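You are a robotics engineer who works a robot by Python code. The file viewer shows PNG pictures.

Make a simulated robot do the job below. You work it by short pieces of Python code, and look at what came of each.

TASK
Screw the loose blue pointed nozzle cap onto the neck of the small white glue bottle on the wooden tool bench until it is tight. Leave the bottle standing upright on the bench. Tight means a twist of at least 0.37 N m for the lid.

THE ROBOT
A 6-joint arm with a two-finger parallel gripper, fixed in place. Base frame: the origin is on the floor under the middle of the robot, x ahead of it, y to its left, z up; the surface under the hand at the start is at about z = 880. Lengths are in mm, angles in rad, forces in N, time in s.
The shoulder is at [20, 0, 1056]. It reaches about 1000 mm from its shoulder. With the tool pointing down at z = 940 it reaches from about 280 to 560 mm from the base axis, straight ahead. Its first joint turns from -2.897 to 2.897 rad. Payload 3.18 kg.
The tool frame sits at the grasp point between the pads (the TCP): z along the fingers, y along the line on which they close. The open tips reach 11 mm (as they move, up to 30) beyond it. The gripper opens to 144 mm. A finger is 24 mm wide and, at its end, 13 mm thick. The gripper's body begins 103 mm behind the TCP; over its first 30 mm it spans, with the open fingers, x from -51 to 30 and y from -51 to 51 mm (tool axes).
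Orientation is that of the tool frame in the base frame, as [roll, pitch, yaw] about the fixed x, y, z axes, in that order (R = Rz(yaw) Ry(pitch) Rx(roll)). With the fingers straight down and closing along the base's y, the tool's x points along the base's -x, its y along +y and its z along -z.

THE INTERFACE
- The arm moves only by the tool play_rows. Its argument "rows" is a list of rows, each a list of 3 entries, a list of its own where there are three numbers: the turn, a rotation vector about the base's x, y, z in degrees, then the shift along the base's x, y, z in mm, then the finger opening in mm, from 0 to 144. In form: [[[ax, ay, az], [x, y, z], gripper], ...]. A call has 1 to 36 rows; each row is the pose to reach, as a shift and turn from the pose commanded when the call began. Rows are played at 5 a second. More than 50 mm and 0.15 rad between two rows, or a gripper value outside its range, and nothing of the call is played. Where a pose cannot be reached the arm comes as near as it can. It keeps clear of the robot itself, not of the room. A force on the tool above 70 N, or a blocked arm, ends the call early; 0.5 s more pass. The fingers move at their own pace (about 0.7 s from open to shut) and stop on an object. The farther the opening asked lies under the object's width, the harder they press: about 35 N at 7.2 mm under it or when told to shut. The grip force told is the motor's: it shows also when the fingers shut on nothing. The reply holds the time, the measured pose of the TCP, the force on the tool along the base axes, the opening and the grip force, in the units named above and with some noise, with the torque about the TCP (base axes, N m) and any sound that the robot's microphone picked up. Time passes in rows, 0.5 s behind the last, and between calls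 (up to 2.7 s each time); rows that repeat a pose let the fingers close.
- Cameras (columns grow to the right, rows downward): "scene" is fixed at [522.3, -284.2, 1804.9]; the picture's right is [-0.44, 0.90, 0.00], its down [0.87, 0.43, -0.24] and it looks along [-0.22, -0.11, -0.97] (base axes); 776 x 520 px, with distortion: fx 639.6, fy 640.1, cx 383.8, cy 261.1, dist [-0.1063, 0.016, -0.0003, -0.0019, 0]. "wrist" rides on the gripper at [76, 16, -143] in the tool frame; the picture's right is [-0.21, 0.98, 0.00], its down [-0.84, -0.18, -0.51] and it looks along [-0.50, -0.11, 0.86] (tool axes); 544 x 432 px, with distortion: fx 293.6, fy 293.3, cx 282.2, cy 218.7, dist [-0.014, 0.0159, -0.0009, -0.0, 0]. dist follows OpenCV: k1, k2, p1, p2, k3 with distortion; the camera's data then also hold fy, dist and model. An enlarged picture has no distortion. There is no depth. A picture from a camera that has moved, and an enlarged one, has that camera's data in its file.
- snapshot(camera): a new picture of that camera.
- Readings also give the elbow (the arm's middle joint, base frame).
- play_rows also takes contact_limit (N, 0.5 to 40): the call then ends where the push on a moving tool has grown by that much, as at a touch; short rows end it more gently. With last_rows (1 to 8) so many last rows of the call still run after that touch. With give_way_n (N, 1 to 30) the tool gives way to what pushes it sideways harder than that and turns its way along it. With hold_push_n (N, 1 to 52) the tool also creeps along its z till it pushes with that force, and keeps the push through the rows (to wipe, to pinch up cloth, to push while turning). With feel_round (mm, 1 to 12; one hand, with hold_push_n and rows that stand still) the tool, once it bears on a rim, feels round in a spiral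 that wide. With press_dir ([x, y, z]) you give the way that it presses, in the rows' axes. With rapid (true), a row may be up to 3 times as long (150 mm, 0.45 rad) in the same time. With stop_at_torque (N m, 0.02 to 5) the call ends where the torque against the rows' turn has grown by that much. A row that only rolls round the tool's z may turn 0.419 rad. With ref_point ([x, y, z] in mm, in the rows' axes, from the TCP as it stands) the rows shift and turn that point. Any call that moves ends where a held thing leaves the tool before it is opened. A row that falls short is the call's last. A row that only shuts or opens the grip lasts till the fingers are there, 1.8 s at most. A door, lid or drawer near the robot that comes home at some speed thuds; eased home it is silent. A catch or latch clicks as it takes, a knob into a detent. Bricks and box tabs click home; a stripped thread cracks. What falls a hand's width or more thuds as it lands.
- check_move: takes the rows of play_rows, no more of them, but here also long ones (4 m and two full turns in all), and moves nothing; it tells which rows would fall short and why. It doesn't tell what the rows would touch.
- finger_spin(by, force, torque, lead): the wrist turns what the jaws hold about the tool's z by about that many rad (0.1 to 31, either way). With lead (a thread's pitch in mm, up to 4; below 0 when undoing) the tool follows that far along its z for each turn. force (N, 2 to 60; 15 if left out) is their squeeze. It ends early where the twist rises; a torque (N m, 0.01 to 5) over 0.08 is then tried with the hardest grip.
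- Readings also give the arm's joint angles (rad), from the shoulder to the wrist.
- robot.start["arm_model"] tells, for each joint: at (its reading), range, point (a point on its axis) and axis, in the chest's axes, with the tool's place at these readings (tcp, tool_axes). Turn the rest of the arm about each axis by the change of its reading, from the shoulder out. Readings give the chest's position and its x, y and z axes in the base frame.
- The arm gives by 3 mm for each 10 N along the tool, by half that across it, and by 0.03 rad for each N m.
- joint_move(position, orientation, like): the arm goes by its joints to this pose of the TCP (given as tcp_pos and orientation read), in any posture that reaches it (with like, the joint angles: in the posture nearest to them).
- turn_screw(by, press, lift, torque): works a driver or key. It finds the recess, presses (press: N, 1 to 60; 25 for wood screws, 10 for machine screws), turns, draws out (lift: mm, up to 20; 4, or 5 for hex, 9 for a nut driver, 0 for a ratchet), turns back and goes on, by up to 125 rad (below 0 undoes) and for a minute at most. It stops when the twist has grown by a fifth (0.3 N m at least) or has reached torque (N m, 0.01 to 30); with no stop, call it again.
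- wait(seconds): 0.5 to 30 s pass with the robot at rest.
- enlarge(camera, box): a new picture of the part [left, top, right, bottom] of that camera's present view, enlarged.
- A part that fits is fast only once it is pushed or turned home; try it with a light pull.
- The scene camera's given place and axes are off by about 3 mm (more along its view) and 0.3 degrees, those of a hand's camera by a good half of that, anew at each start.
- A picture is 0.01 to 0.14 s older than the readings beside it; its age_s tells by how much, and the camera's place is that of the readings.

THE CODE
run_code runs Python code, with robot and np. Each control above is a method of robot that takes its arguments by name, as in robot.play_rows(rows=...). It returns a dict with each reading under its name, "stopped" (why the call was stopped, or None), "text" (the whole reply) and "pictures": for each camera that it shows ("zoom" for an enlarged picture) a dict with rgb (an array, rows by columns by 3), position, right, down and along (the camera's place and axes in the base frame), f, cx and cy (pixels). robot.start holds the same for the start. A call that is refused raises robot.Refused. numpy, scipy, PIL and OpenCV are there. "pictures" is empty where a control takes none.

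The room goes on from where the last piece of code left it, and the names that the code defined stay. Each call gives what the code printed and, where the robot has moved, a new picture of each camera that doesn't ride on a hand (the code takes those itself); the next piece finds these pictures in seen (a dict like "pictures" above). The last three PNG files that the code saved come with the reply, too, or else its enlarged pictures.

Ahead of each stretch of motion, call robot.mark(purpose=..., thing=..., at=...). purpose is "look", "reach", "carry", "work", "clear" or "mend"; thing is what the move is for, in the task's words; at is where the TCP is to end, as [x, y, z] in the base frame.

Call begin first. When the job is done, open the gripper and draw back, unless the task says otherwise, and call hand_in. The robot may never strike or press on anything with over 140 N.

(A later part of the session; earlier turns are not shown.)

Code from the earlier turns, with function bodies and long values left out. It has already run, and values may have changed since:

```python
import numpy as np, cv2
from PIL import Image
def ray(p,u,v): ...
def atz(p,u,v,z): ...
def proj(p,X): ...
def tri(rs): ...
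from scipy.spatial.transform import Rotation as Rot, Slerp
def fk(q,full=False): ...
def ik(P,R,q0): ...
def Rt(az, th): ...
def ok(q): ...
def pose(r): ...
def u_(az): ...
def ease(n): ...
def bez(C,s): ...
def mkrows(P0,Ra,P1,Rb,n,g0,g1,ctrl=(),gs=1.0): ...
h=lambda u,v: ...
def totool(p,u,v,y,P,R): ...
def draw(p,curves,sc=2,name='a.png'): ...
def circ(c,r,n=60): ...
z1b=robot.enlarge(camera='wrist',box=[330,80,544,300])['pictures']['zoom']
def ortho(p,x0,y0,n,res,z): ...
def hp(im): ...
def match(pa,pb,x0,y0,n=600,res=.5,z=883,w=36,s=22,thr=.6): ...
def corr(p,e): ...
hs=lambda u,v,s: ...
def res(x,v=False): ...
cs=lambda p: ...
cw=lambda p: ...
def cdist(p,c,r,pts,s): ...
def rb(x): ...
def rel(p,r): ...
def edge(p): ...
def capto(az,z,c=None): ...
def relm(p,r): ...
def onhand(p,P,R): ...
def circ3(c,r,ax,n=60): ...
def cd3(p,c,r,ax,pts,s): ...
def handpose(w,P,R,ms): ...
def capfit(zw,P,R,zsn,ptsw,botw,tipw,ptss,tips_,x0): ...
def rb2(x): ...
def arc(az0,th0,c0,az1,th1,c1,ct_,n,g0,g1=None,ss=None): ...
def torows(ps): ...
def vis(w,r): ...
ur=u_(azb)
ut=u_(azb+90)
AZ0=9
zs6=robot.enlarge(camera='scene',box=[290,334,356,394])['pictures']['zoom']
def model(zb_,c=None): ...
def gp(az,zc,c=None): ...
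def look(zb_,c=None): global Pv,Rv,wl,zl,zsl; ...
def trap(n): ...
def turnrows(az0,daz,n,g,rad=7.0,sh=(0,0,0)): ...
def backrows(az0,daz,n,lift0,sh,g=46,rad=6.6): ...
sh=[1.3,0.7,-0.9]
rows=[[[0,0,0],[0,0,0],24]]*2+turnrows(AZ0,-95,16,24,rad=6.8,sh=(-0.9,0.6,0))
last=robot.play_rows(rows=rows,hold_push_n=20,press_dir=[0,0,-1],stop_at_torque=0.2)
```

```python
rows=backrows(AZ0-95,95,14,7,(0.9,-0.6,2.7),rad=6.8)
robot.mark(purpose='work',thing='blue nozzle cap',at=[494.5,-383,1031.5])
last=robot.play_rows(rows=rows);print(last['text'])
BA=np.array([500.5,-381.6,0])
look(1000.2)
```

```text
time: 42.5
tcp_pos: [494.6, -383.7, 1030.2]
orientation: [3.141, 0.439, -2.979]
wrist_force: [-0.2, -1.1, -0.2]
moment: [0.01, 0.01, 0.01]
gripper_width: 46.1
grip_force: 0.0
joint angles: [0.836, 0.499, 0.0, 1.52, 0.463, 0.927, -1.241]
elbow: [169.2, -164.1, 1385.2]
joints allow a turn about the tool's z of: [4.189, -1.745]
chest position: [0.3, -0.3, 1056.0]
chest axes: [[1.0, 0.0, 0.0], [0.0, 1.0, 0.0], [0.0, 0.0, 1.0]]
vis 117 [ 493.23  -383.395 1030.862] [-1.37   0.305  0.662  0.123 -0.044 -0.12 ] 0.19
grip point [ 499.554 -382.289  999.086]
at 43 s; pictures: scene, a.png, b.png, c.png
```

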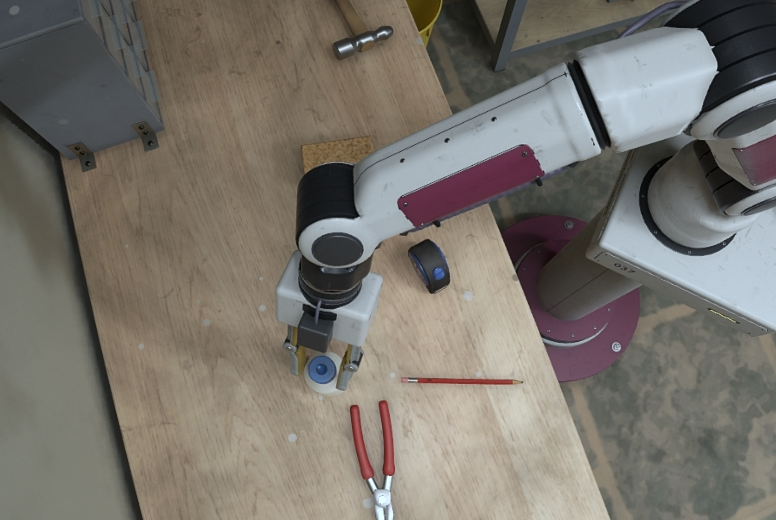

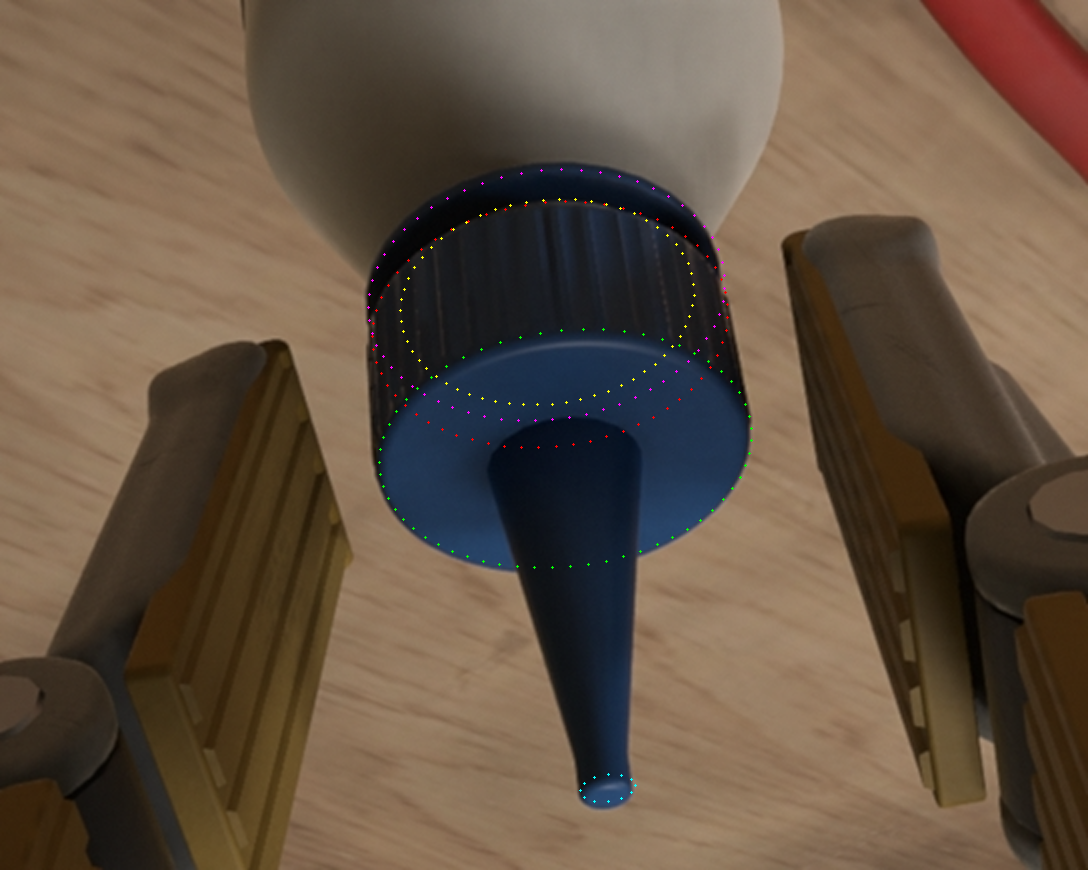

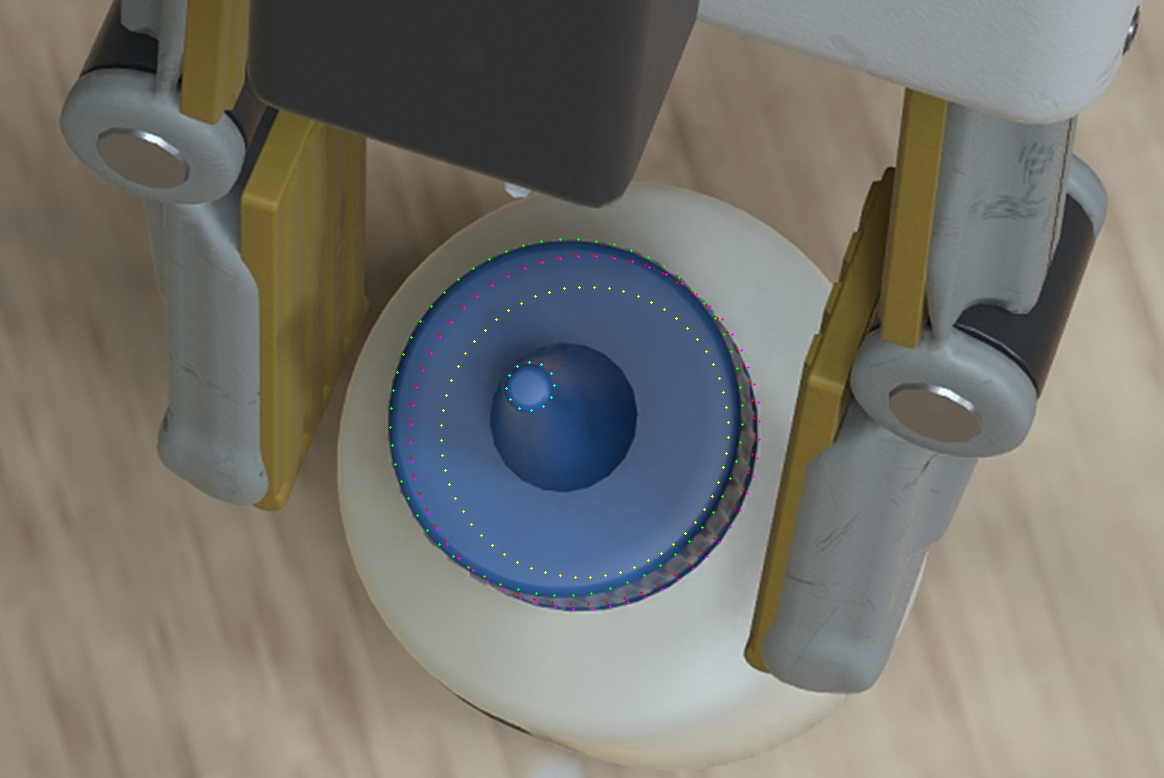

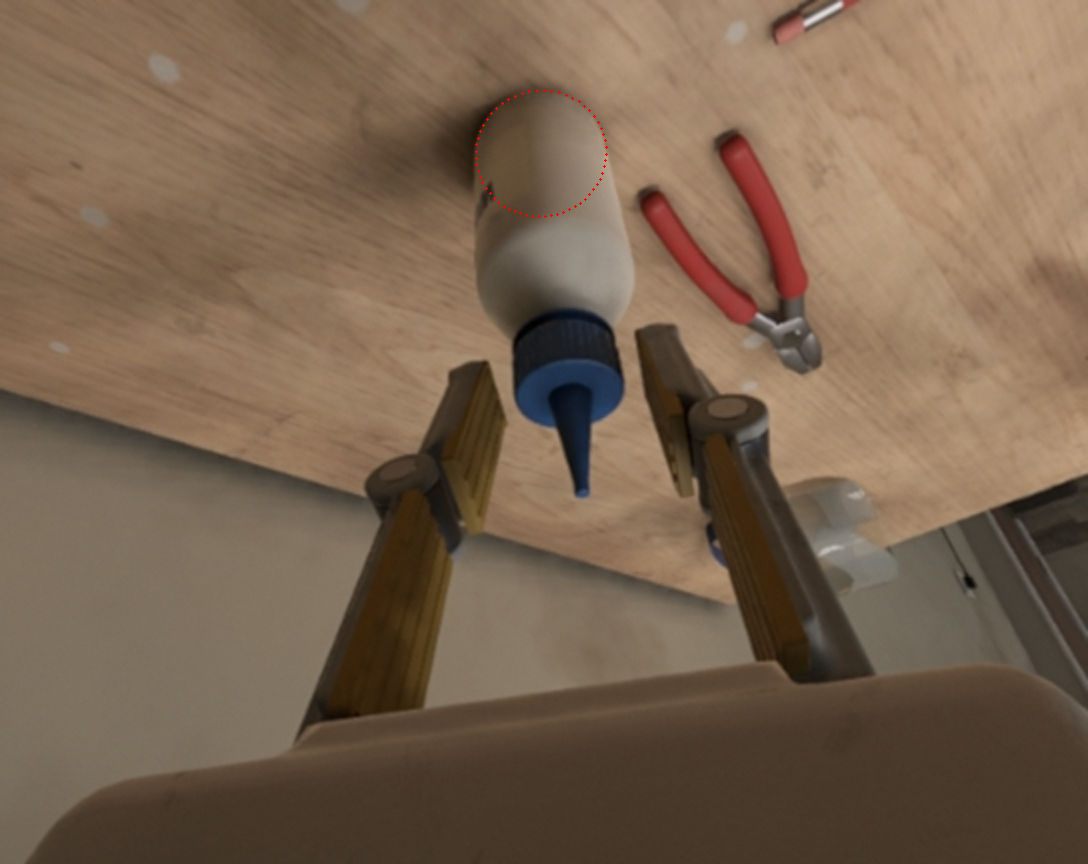

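```python
sh=[0.7,0.6,3.6]
robot.mark(purpose='work',thing='blue nozzle cap',at=[494.5,-380,1033.5])
last=robot.play_rows(rows=[[[0,0,0],sh,42],[[0,0,0],sh,0]]);print(last['tcp_pos'],last['wrist_force'],last['moment'],last['gripper_width'],last['grip_force'])
assert abs(last['gripper_width']-33)<1
rows=[[[0,0,0],(-1.2*ur*s).tolist(),0] for s in (.3,.6,.85,1,1,1)]
last=robot.play_rows(rows=rows,hold_push_n=50,press_dir=[0,0,-1]);print(last['text'])
look(1000.2)
```

```text
[494.4, -383.0, 1034.9] [-0.5, -0.5, -0.5] [-0.01, -0.01, -0.02] 33.8 34.4
time: 45.4
tcp_pos: [494.5, -383.9, 1030.0]
orientation: [-3.134, 0.466, -2.982]
wrist_force: [-2.8, 5.5, 43.2]
mean force: [-2.47, 4.85, 44.78]
moment: [0.24, -0.27, 0.11]
gripper_width: 33.8
grip_force: 34.8
joint angles: [0.845, 0.489, 0.0, 1.548, 0.496, 0.899, -1.274]
elbow: [165.9, -162.3, 1384.2]
joints allow a turn about the tool's z of: [4.189, -1.745]
chest position: [-0.5, 0.9, 1055.2]
chest axes: [[1.0, 0.0, 0.0006], [0.0, 1.0, -0.0005], [-0.0006, 0.0005, 1.0]]
vis 121 [ 492.199 -383.075 1031.48 ] [-2.301  0.825  1.48   0.04   0.047  0.001] 0.2
grip point [ 499.359 -382.138  999.876]
at 45 s; pictures: scene, a.png, b.png, c.png
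```

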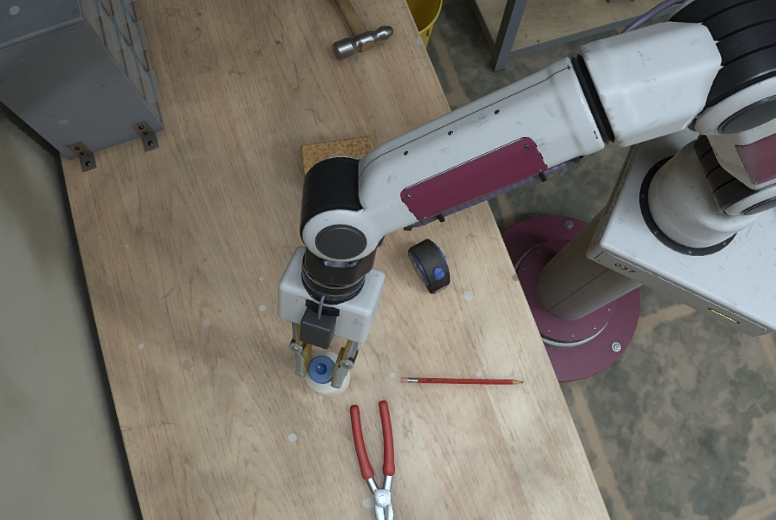

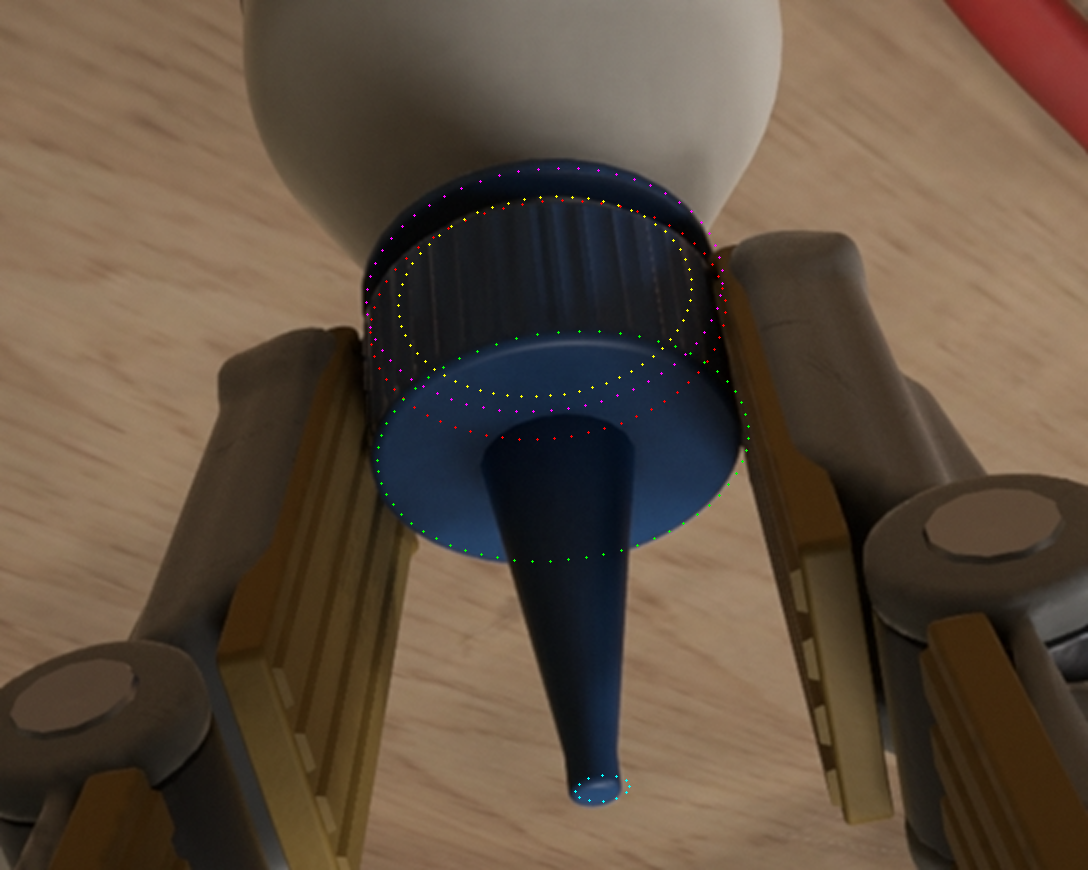

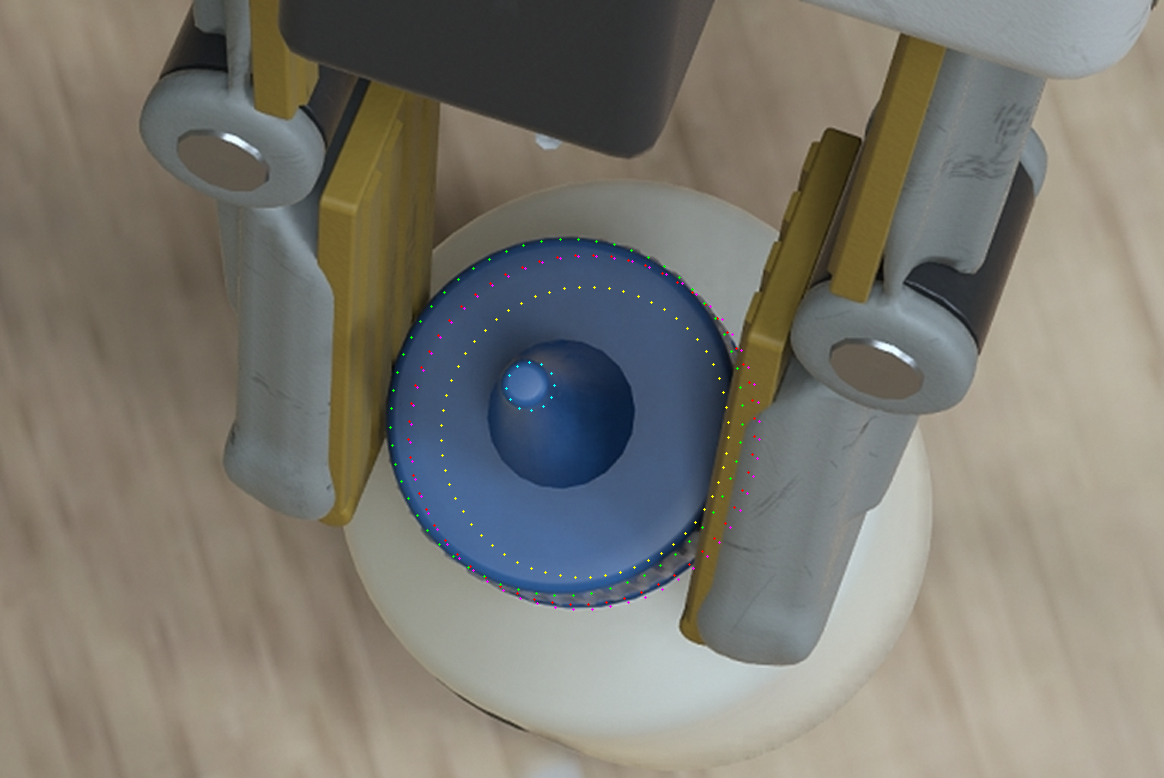

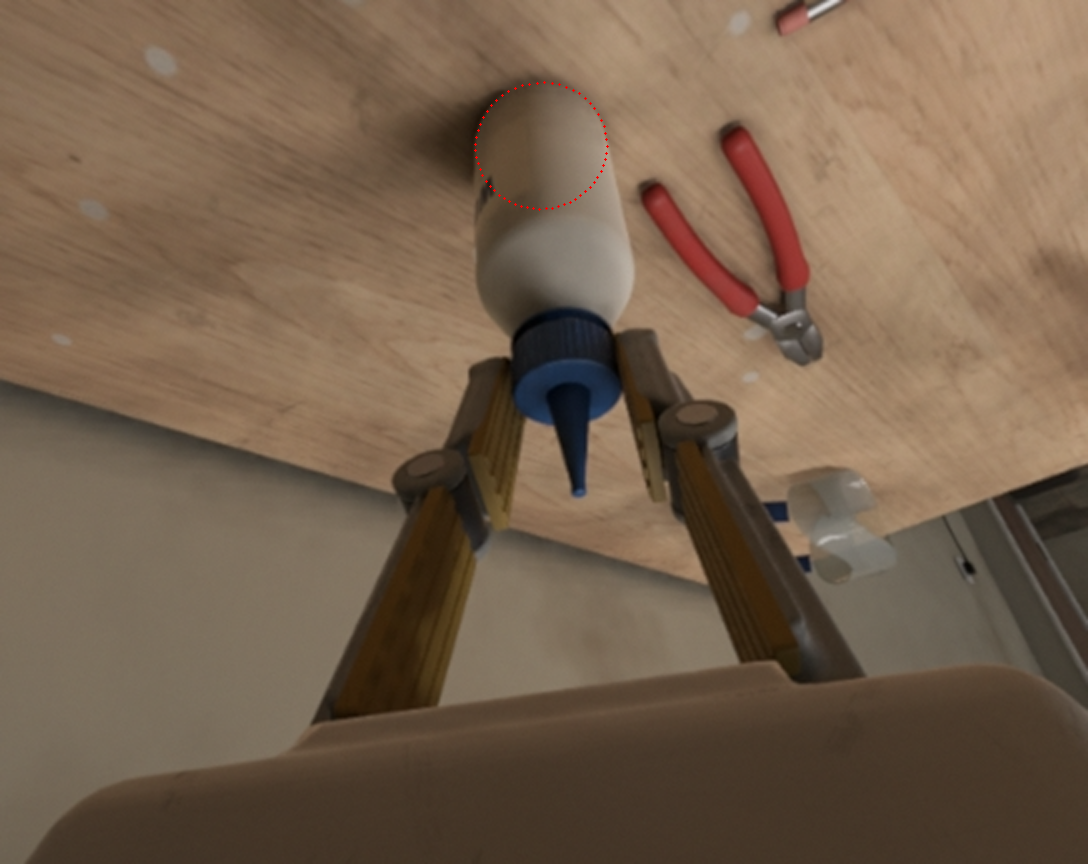

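```python
def twist(r,az,rad=8.0):
    F=np.array(r.get('mean force',r['wrist_force']) if r.get('mean force') is not None else r['wrist_force']);d=rad*u_(az)/1000
    return r['moment'][2]-(d[0]*F[1]-d[1]*F[0])
print(twist(last,9))
zs_before=zsl;zl_before=zl
rows=turnrows(AZ0,-14,6,0,rad=8,sh=(-0.5,0.9,-2.5))
last=robot.play_rows(rows=rows,stop_at_torque=0.42);print(last['text']);print('twist',twist(last,-5))
look(1000.2)
```

```text
0.06858654735571369
time: 47.2
tcp_pos: [494.0, -382.2, 1028.2]
orientation: [-3.129, 0.467, 3.071]
wrist_force: [-0.6, 0.6, 43.8]
moment: [0.09, -0.29, 0.33]
gripper_width: 33.8
grip_force: 34.5
joint angles: [0.806, 0.438, 0.0, 1.646, 0.447, 0.747, -1.018]
elbow: [159.2, -146.6, 1394.4]
joints allow a turn about the tool's z of: [4.014, -1.92]
chest position: [-0.5, 0.8, 1055.2]
chest axes: [[1.0, 0.0, 0.0006], [0.0, 1.0, -0.0005], [-0.0006, 0.0005, 1.0]]
twist 0.3256366130143484
vis 105 [ 492.697 -380.62  1028.045] [-1.303  1.58  -0.155  0.087 -0.073  0.103] 0.2
grip point [ 499.964 -381.468  996.463]
at 47 s; pictures: scene, a.png, b.png, c.png
```

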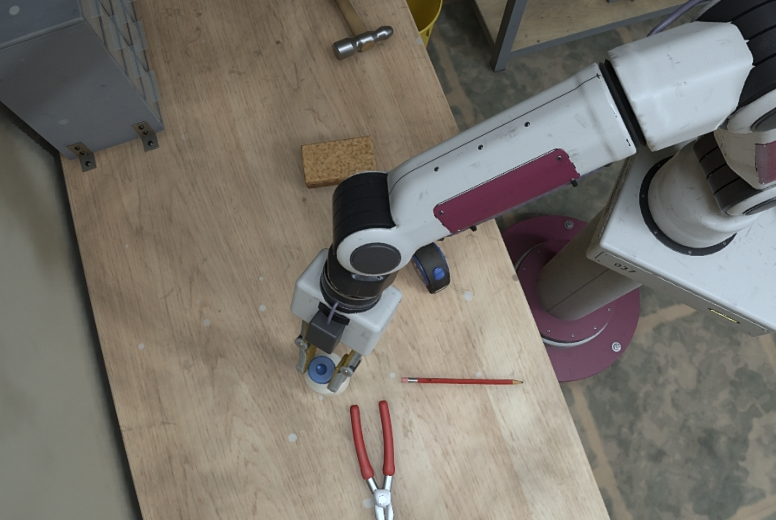

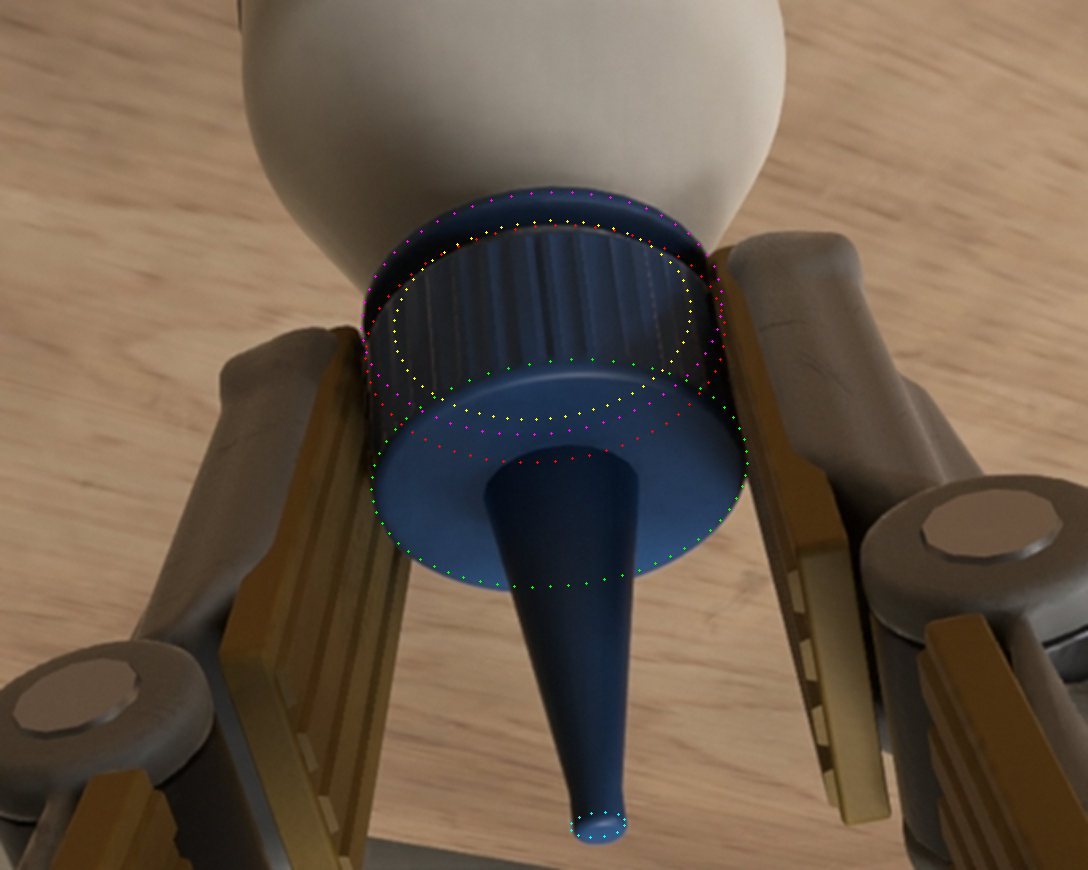

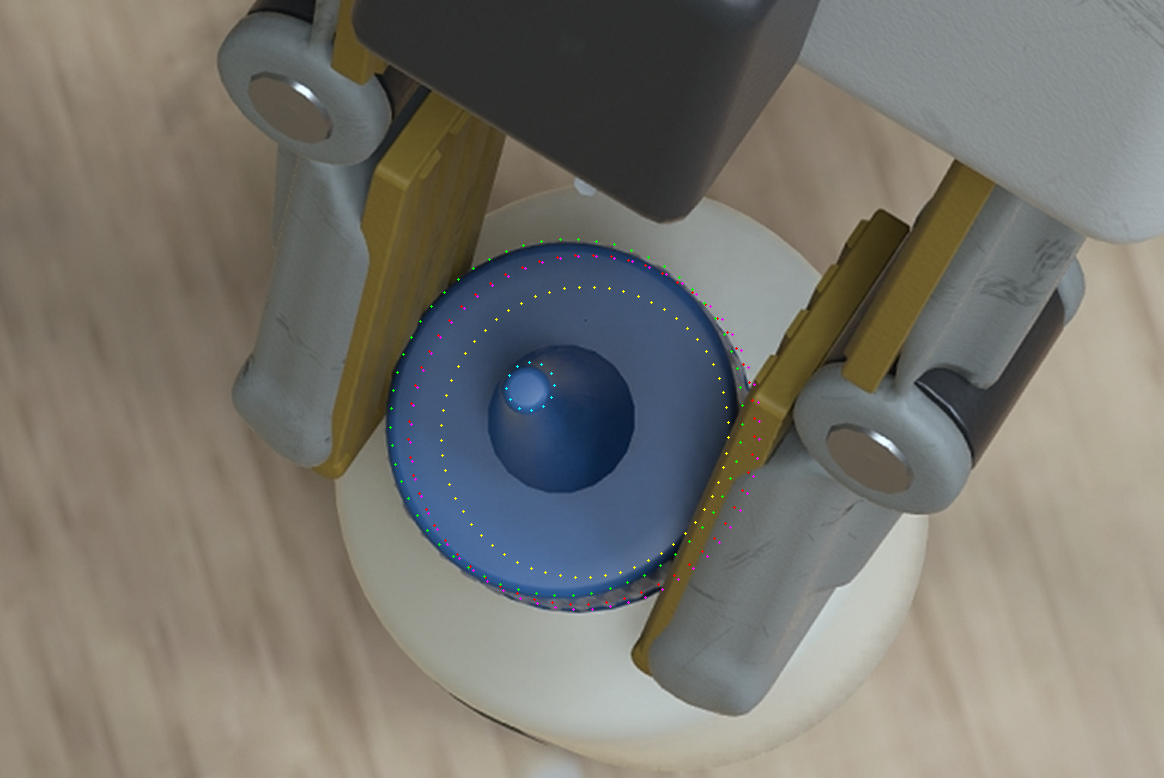

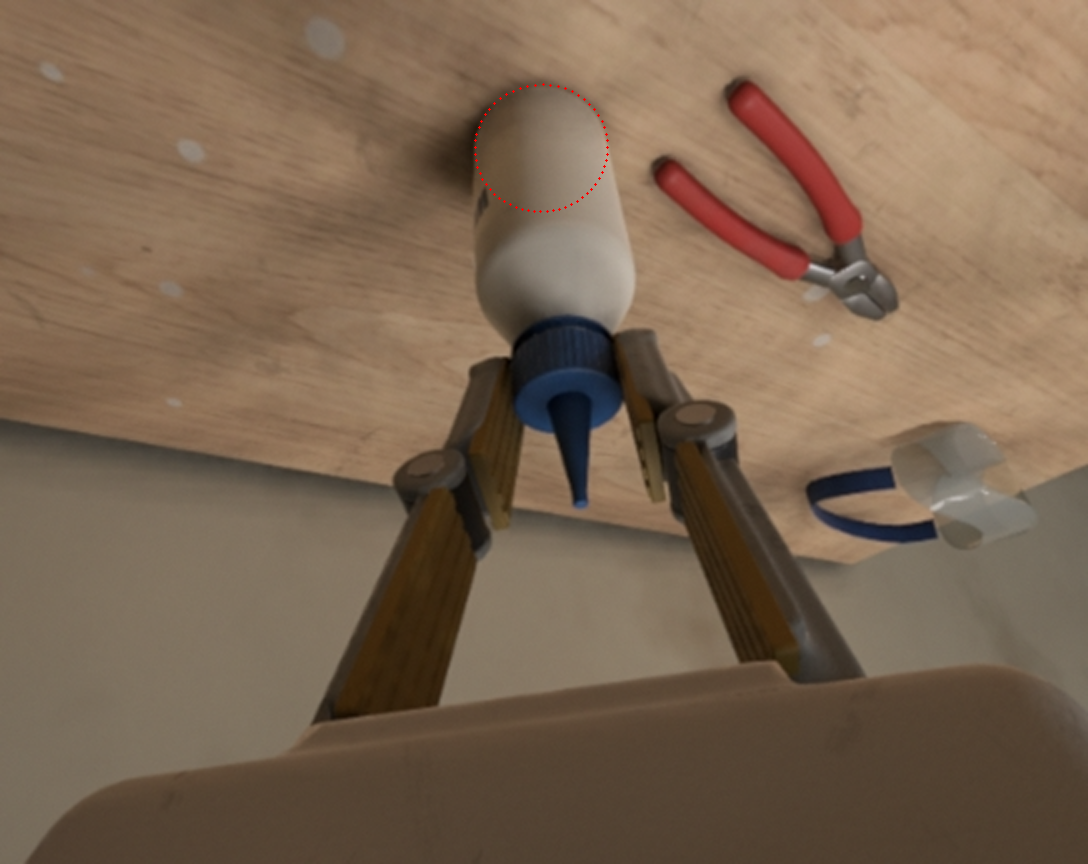

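```python
def unwrap(p,c,r,z0,z1,a0,a1,da=.25,dz=.15):
    A,Z=np.meshgrid(np.radians(np.arange(a0,a1,da)),np.arange(z1,z0,-dz))
    X=np.stack([c[0]+r*np.cos(A).ravel(),c[1]+r*np.sin(A).ravel(),Z.ravel()],1)
    uv=proj(p,X).reshape(*A.shape,2).astype(np.float32)
    return cv2.remap(np.ascontiguousarray(p['rgb']),uv[...,0],uv[...,1],cv2.INTER_CUBIC)
def stretch(im):
    g=im.astype(float);lo,hi=np.percentile(g,[1,99]);return np.clip((g-lo)/(hi-lo)*255,0,255).astype(np.uint8)
zbod=robot.enlarge(camera='wrist',box=[212,40,352,152])['pictures']['zoom']
Pv_a,Rv_a,zbod_a,zl_a,zsl_a=Pv,Rv,zbod,zl,zsl
ims=[stretch(unwrap(cs(p_),c,28.2,890,965,-50,110,da=.15,dz=.4)) for p_,c in((zs6,(498.8,-381.13)),(zs_before,(500.35,-381.9)),(zsl,(500.7,-381.8)))]
Image.fromarray(np.vstack(ims)).save('a.png')
Rb=Rot.from_euler('xyz',[-3.134,0.466,-2.982]).as_matrix();Rb=Rot.from_rotvec([.04,.047,0],degrees=True).as_matrix()@Rb
ims=[stretch(unwrap(onhand(zl_before,np.array([492.199,-383.075,1031.48]),Rb),(500.5,-382.1),16.8,1002,1014,120,250,da=.12,dz=.06)),stretch(unwrap(onhand(zl,Pv,Rv),(500.7,-381.7),16.8,1002,1014,120,250,da=.12,dz=.06))]
Image.fromarray(np.vstack(ims)).save('b.png')
Image.fromarray(stretch(unwrap(onhand(zbod,Pv,Rv),(500.7,-381.7),28.2,885,970,100,260,da=.15,dz=.15))).save('c.png')
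```

```text
at 47 s; pictures: a.png, b.png, c.png
```

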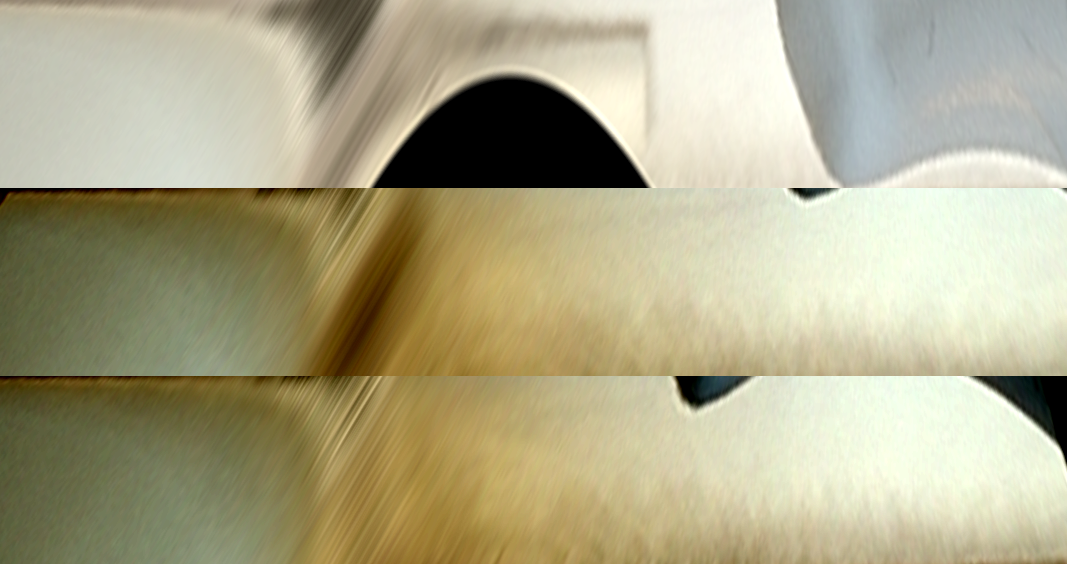

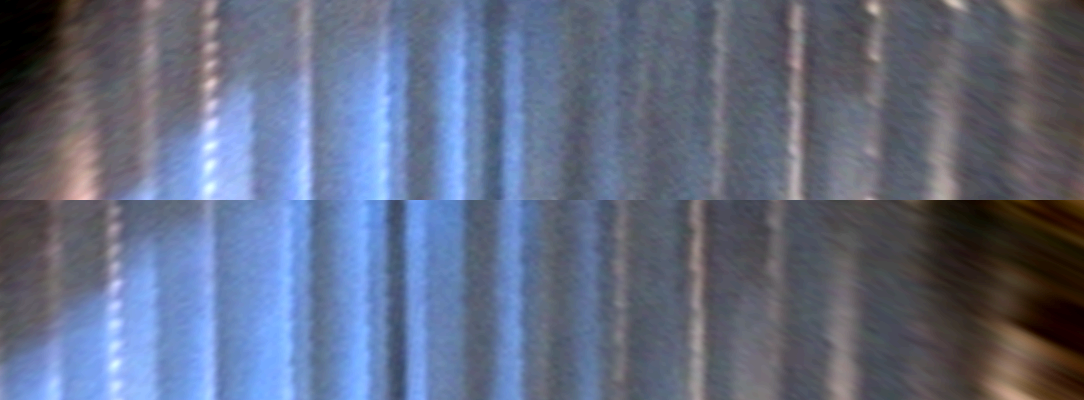

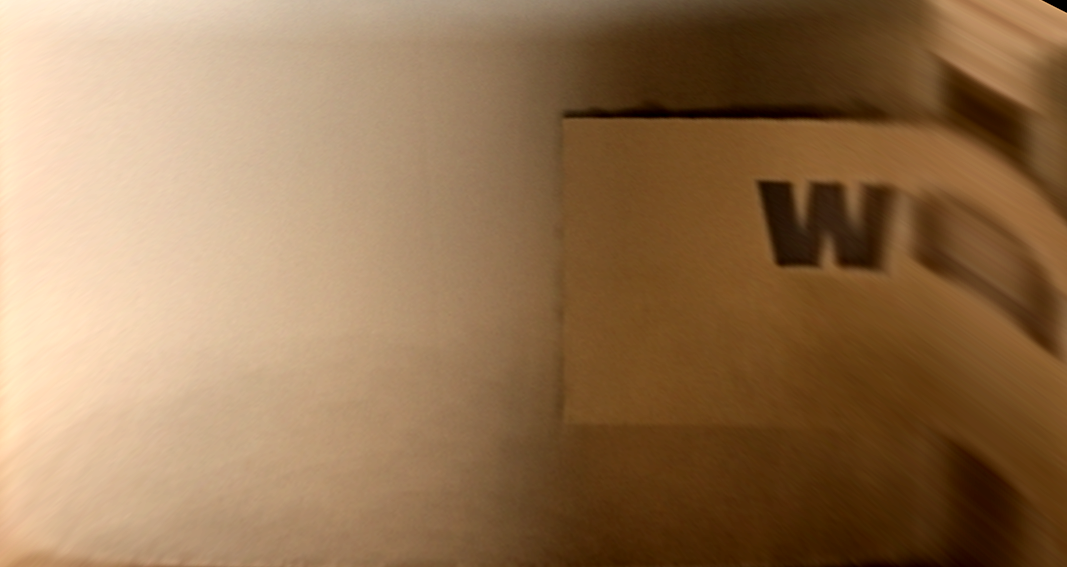

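```python
pb=onhand(wl,np.array([492.199,-383.075,1031.48]),Rb);pa=onhand(wl,Pv,Rv)
for a in (223.7,226,228,230,232,234,236):
    print(a,(proj(pb,np.array([500.5,-382.0,931.5])+28.2*u_(a))[0]+.5)*2-.5,(proj(pb,np.array([500.5,-382.0,931.5])+28.2*u_(a-9))[0]+.5)*2-.5)
print('now',(proj(pa,np.array([500.7,-381.7,931.5])+28.2*u_(223.7))[0]+.5)*2-.5,(proj(pa,np.array([500.7,-381.7,931.5])+28.2*u_(214.7))[0]+.5)*2-.5)
import os;print(sorted(os.listdir('.'))[-30:])
Image.fromarray(stretch(unwrap(cw(z1b),(498.8,-381.15),28.2,885,970,160,320,da=.15,dz=.15))).save('c.png')
```

```text
223.7 [491.019 178.131] [499.639 170.04 ]
226 [489.086 180.367] [497.283 171.999]
228 [487.499 182.36 ] [495.318 173.765]
230 [486.001 184.393] [493.433 175.588]
232 [484.594 186.464] [491.63  177.463]
234 [483.279 188.569] [489.912 179.388]
236 [482.056 190.705] [488.281 181.358]
now [481.397 195.882] [487.501 186.451]
['.link', '.mark', '.new', '.shown', 'a.png', 'b.png', 'c.png', 'now.json', 'pics', 'printed.txt']
at 47 s; pictures: c.png
```

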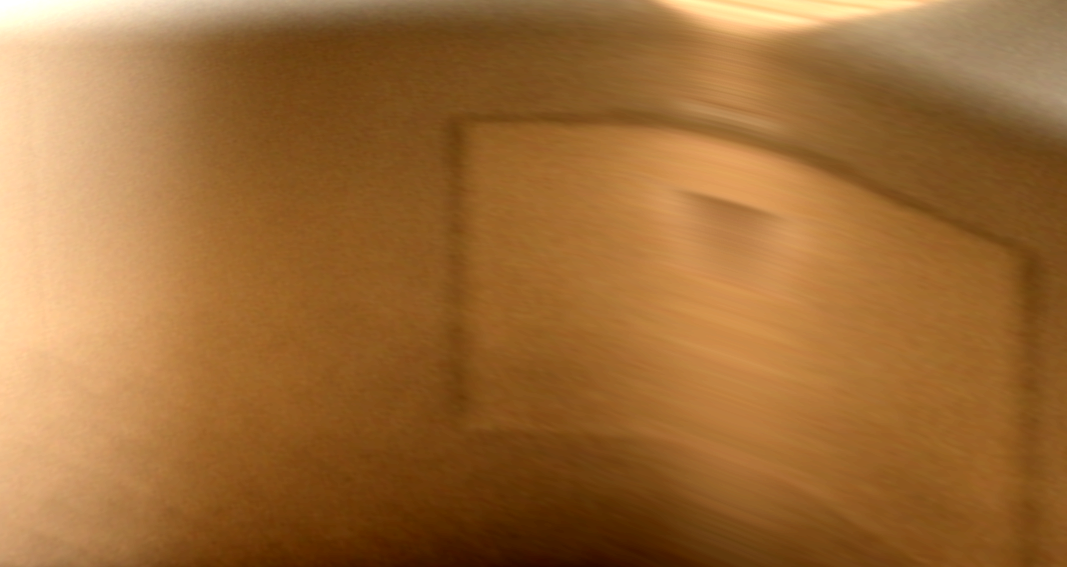

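```python
BA=np.array([500.6,-381.7,0])
kt=np.array([11.9,0,29.6])
Rc=Rt(-5,25)
# commanded pose, from the last free pose and the shifts since
Pfree=np.array([493.23,-383.395,1030.86])+[0.7,0.6,3.6]-1.2*ur+8*(u_(9)-u_(-5))+[-0.5,0.9,0]
Pc=np.array([Pfree[0],Pfree[1],1028.0-21.0]);print(Pc)
ps=[(Pc+[0,0,18*s],Rc,0) for s in (.2,.5,.8,1)]
ps+=[(Pc+[0,0,18],Rc,43)]
k0=Pc+[0,0,18]+Rc@kt
AZ1,TH1=-32,20
ps+=arc(-5,25,k0,AZ1,TH1,BA+[0,0,1020.5],kt,8,43)
rows=torows(ps);t=robot.check_move(rows=rows)['text'];print(t);assert 'every row' in t
robot.mark(purpose='work',thing='blue nozzle cap',at=(ps[-1][0]-[0,0,5]).tolist())
last=robot.play_rows(rows=rows);Pc,Rc=ps[-1][:2];print(Pc,last['text'])
look(1000.2)
print('corner',Pv+Rv@kt)
def label(name='c.png',c=None):
    c=BA if c is None else c
    zb_=robot.enlarge(camera='wrist',box=[212,30,352,142])['pictures']['zoom']
    im=unwrap(onhand(zb_,Pv,Rv),c,28.2,895,955,100,220,da=.1,dz=.2)
    im2=unwrap(onhand(zl,Pv,Rv),c,16.8,1002,1014,100,220,da=.1,dz=.08)
    out=np.vstack([stretch(im2),stretch(im)]);Image.fromarray(out).save(name);return out
U0=label()
```

```text
[ 492.421 -379.202 1007.   ]
every row is in reach
[ 501.498 -382.261 1052.385] time: 50.6
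tcp_pos: [500.9, -382.1, 1050.1]
orientation: [-3.141, 0.348, 2.579]
wrist_force: [-0.3, 0.5, 0.5]
moment: [0.02, 0.02, 0.02]
gripper_width: 42.5
grip_force: 0.1
joint angles: [0.691, 0.435, 0.0, 1.539, 0.058, 0.826, -0.161]
elbow: [173.9, -130.9, 1394.9]
joints allow a turn about the tool's z of: [3.142, -2.793]
chest position: [0.4, -0.5, 1055.8]
chest axes: [[1.0, 0.0, 0.0], [0.0, 1.0, 0.0], [0.0, 0.0, 1.0]]
vis 89 [ 500.206 -381.593 1050.705] [-0.694  0.507  0.605 -0.061 -0.04   0.048] 0.17
grip point [ 503.155 -383.491 1018.477]
corner [ 499.294 -381.059 1018.82 ]
at 51 s; pictures: scene, a.png, b.png, c.png
```

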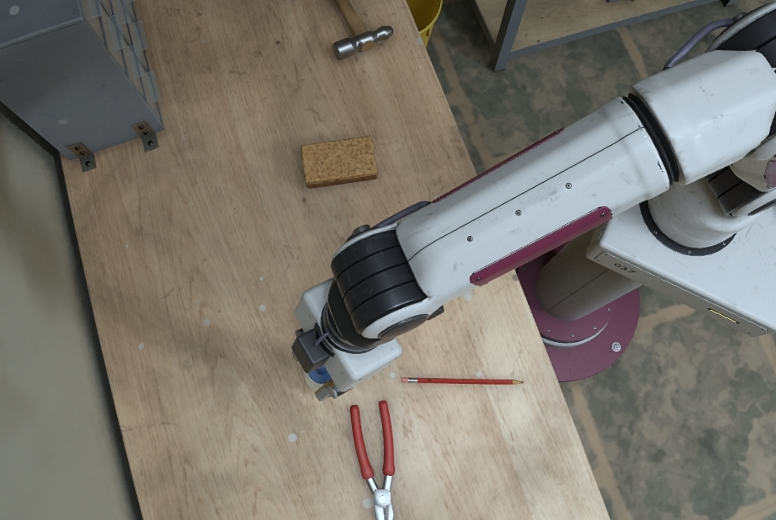

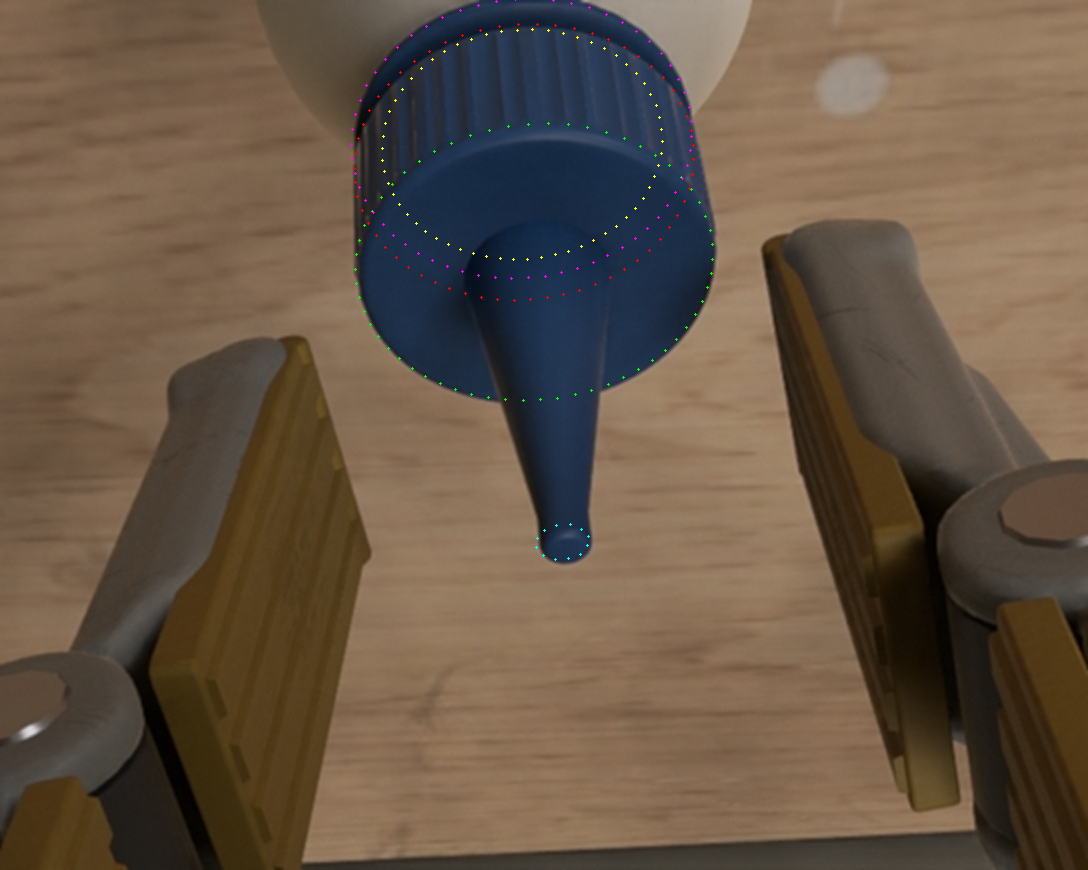

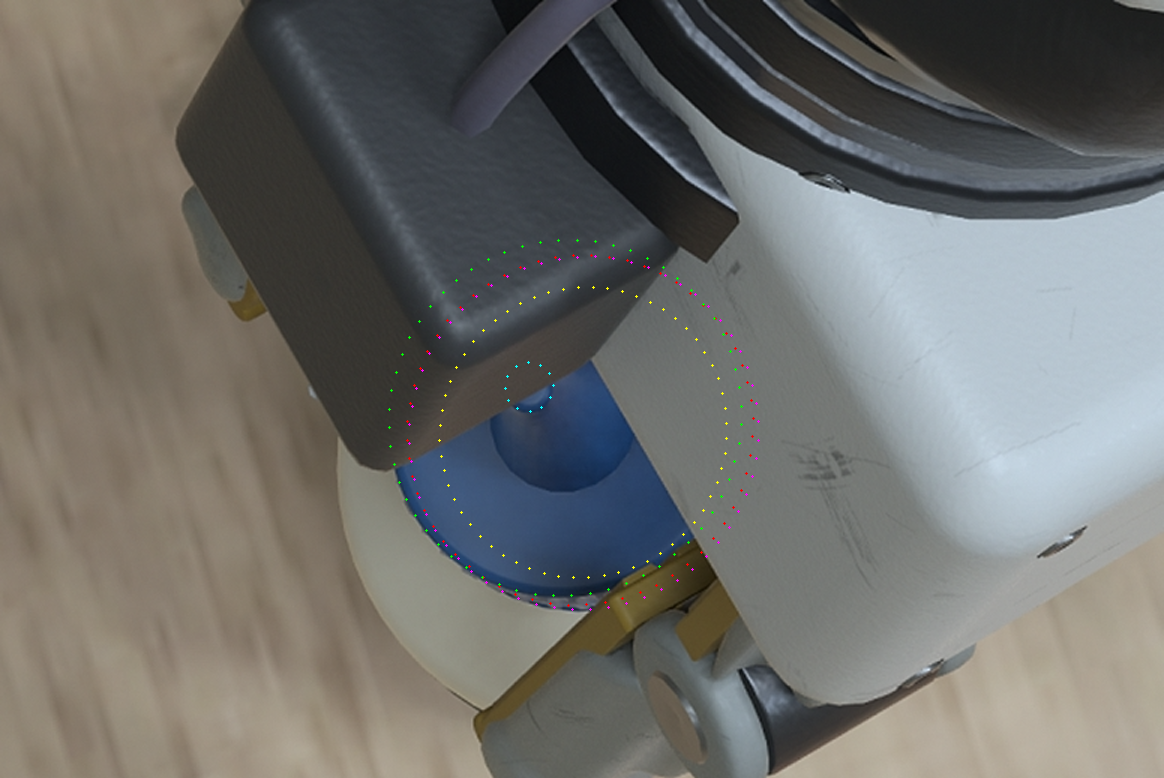

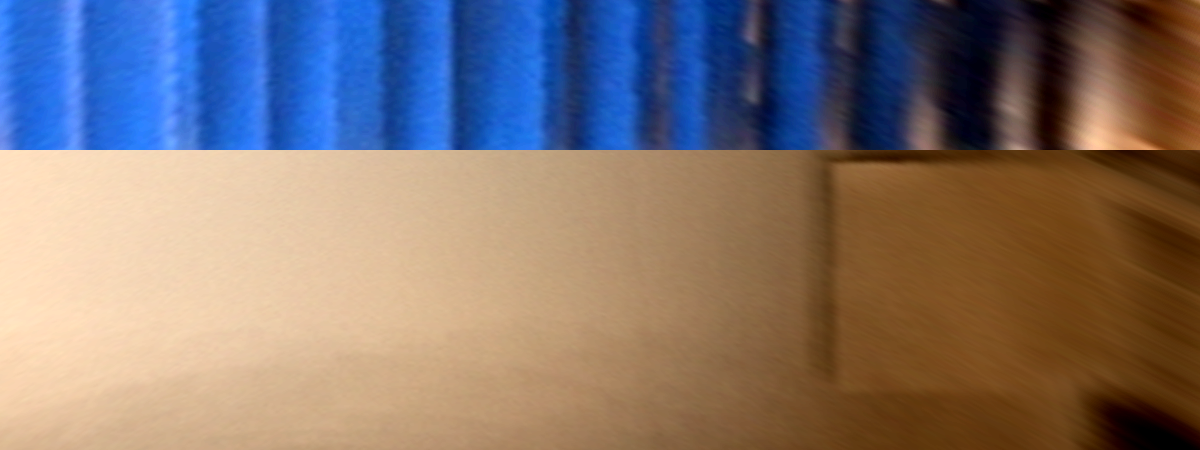

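```python
def cop(r):
    F=np.array(r['mean force'] if r.get('mean force') is not None else r['wrist_force']);Mo=np.array(r['moment'])*1000
    d=BA+[0,0,880]-Pv;Mb=Mo-np.cross(d,F);d2=BA+[0,0,1015.6]-Pv;Mt=Mo-np.cross(d2,F)
    cb=np.array([-Mb[1],Mb[0],0])/F[2];ct_=np.array([-Mt[1],Mt[0],0])/F[2]
    print('F rad,tan,z',round(F@ur,1),round(F@ut,1),round(F[2],1),'| base cop',round(cb@ur,1),round(cb@ut,1),'| top cop',round(ct_@ur,1),round(ct_@ut,1),'| twist',round(Mb[2]/1000,3))
    return F
s0=np.array([1.0,-0.4,-0.5])
rows=[[[0,0,0],s0.tolist(),36],[[0,0,0],s0.tolist(),25]]
for d in (2,4,7,10,13,15.5,17,17):
    rows.append([[0,0,0],(s0+[0,0,-d]-ur*0.09*max(0,d-3)).tolist(),25])
last=robot.play_rows(rows=rows);print(last['text'])
look(1000.2);print('corner',Pv+Rv@kt);F=cop(last);U1=label()
```

```text
time: 53.0
tcp_pos: [501.6, -382.2, 1047.0]
orientation: [-3.14, 0.358, 2.581]
wrist_force: [-2.0, 1.3, 26.1]
moment: [0.08, 0.04, 0.0]
gripper_width: 24.4
grip_force: 0.0
joint angles: [0.689, 0.433, 0.0, 1.553, 0.059, 0.799, -0.162]
elbow: [173.9, -130.9, 1394.9]
joints allow a turn about the tool's z of: [3.142, -2.793]
chest position: [0.1, -0.2, 1055.8]
chest axes: [[1.0, 0.0, 0.0004], [0.0, 1.0, -0.0003], [-0.0004, 0.0003, 1.0]]
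vis 89 [ 501.129 -381.947 1047.726] [-0.471  0.253  0.726  0.036 -0.187  0.015] 0.2
grip point [ 504.42  -383.985 1015.54 ]
corner [ 500.553 -381.556 1015.831]
F rad,tan,z -2.4 -0.2 26.1 | base cop 12.7 3.0 | top cop 0.4 1.9 | twist 0.0
at 53 s; pictures: scene, a.png, b.png, c.png
```

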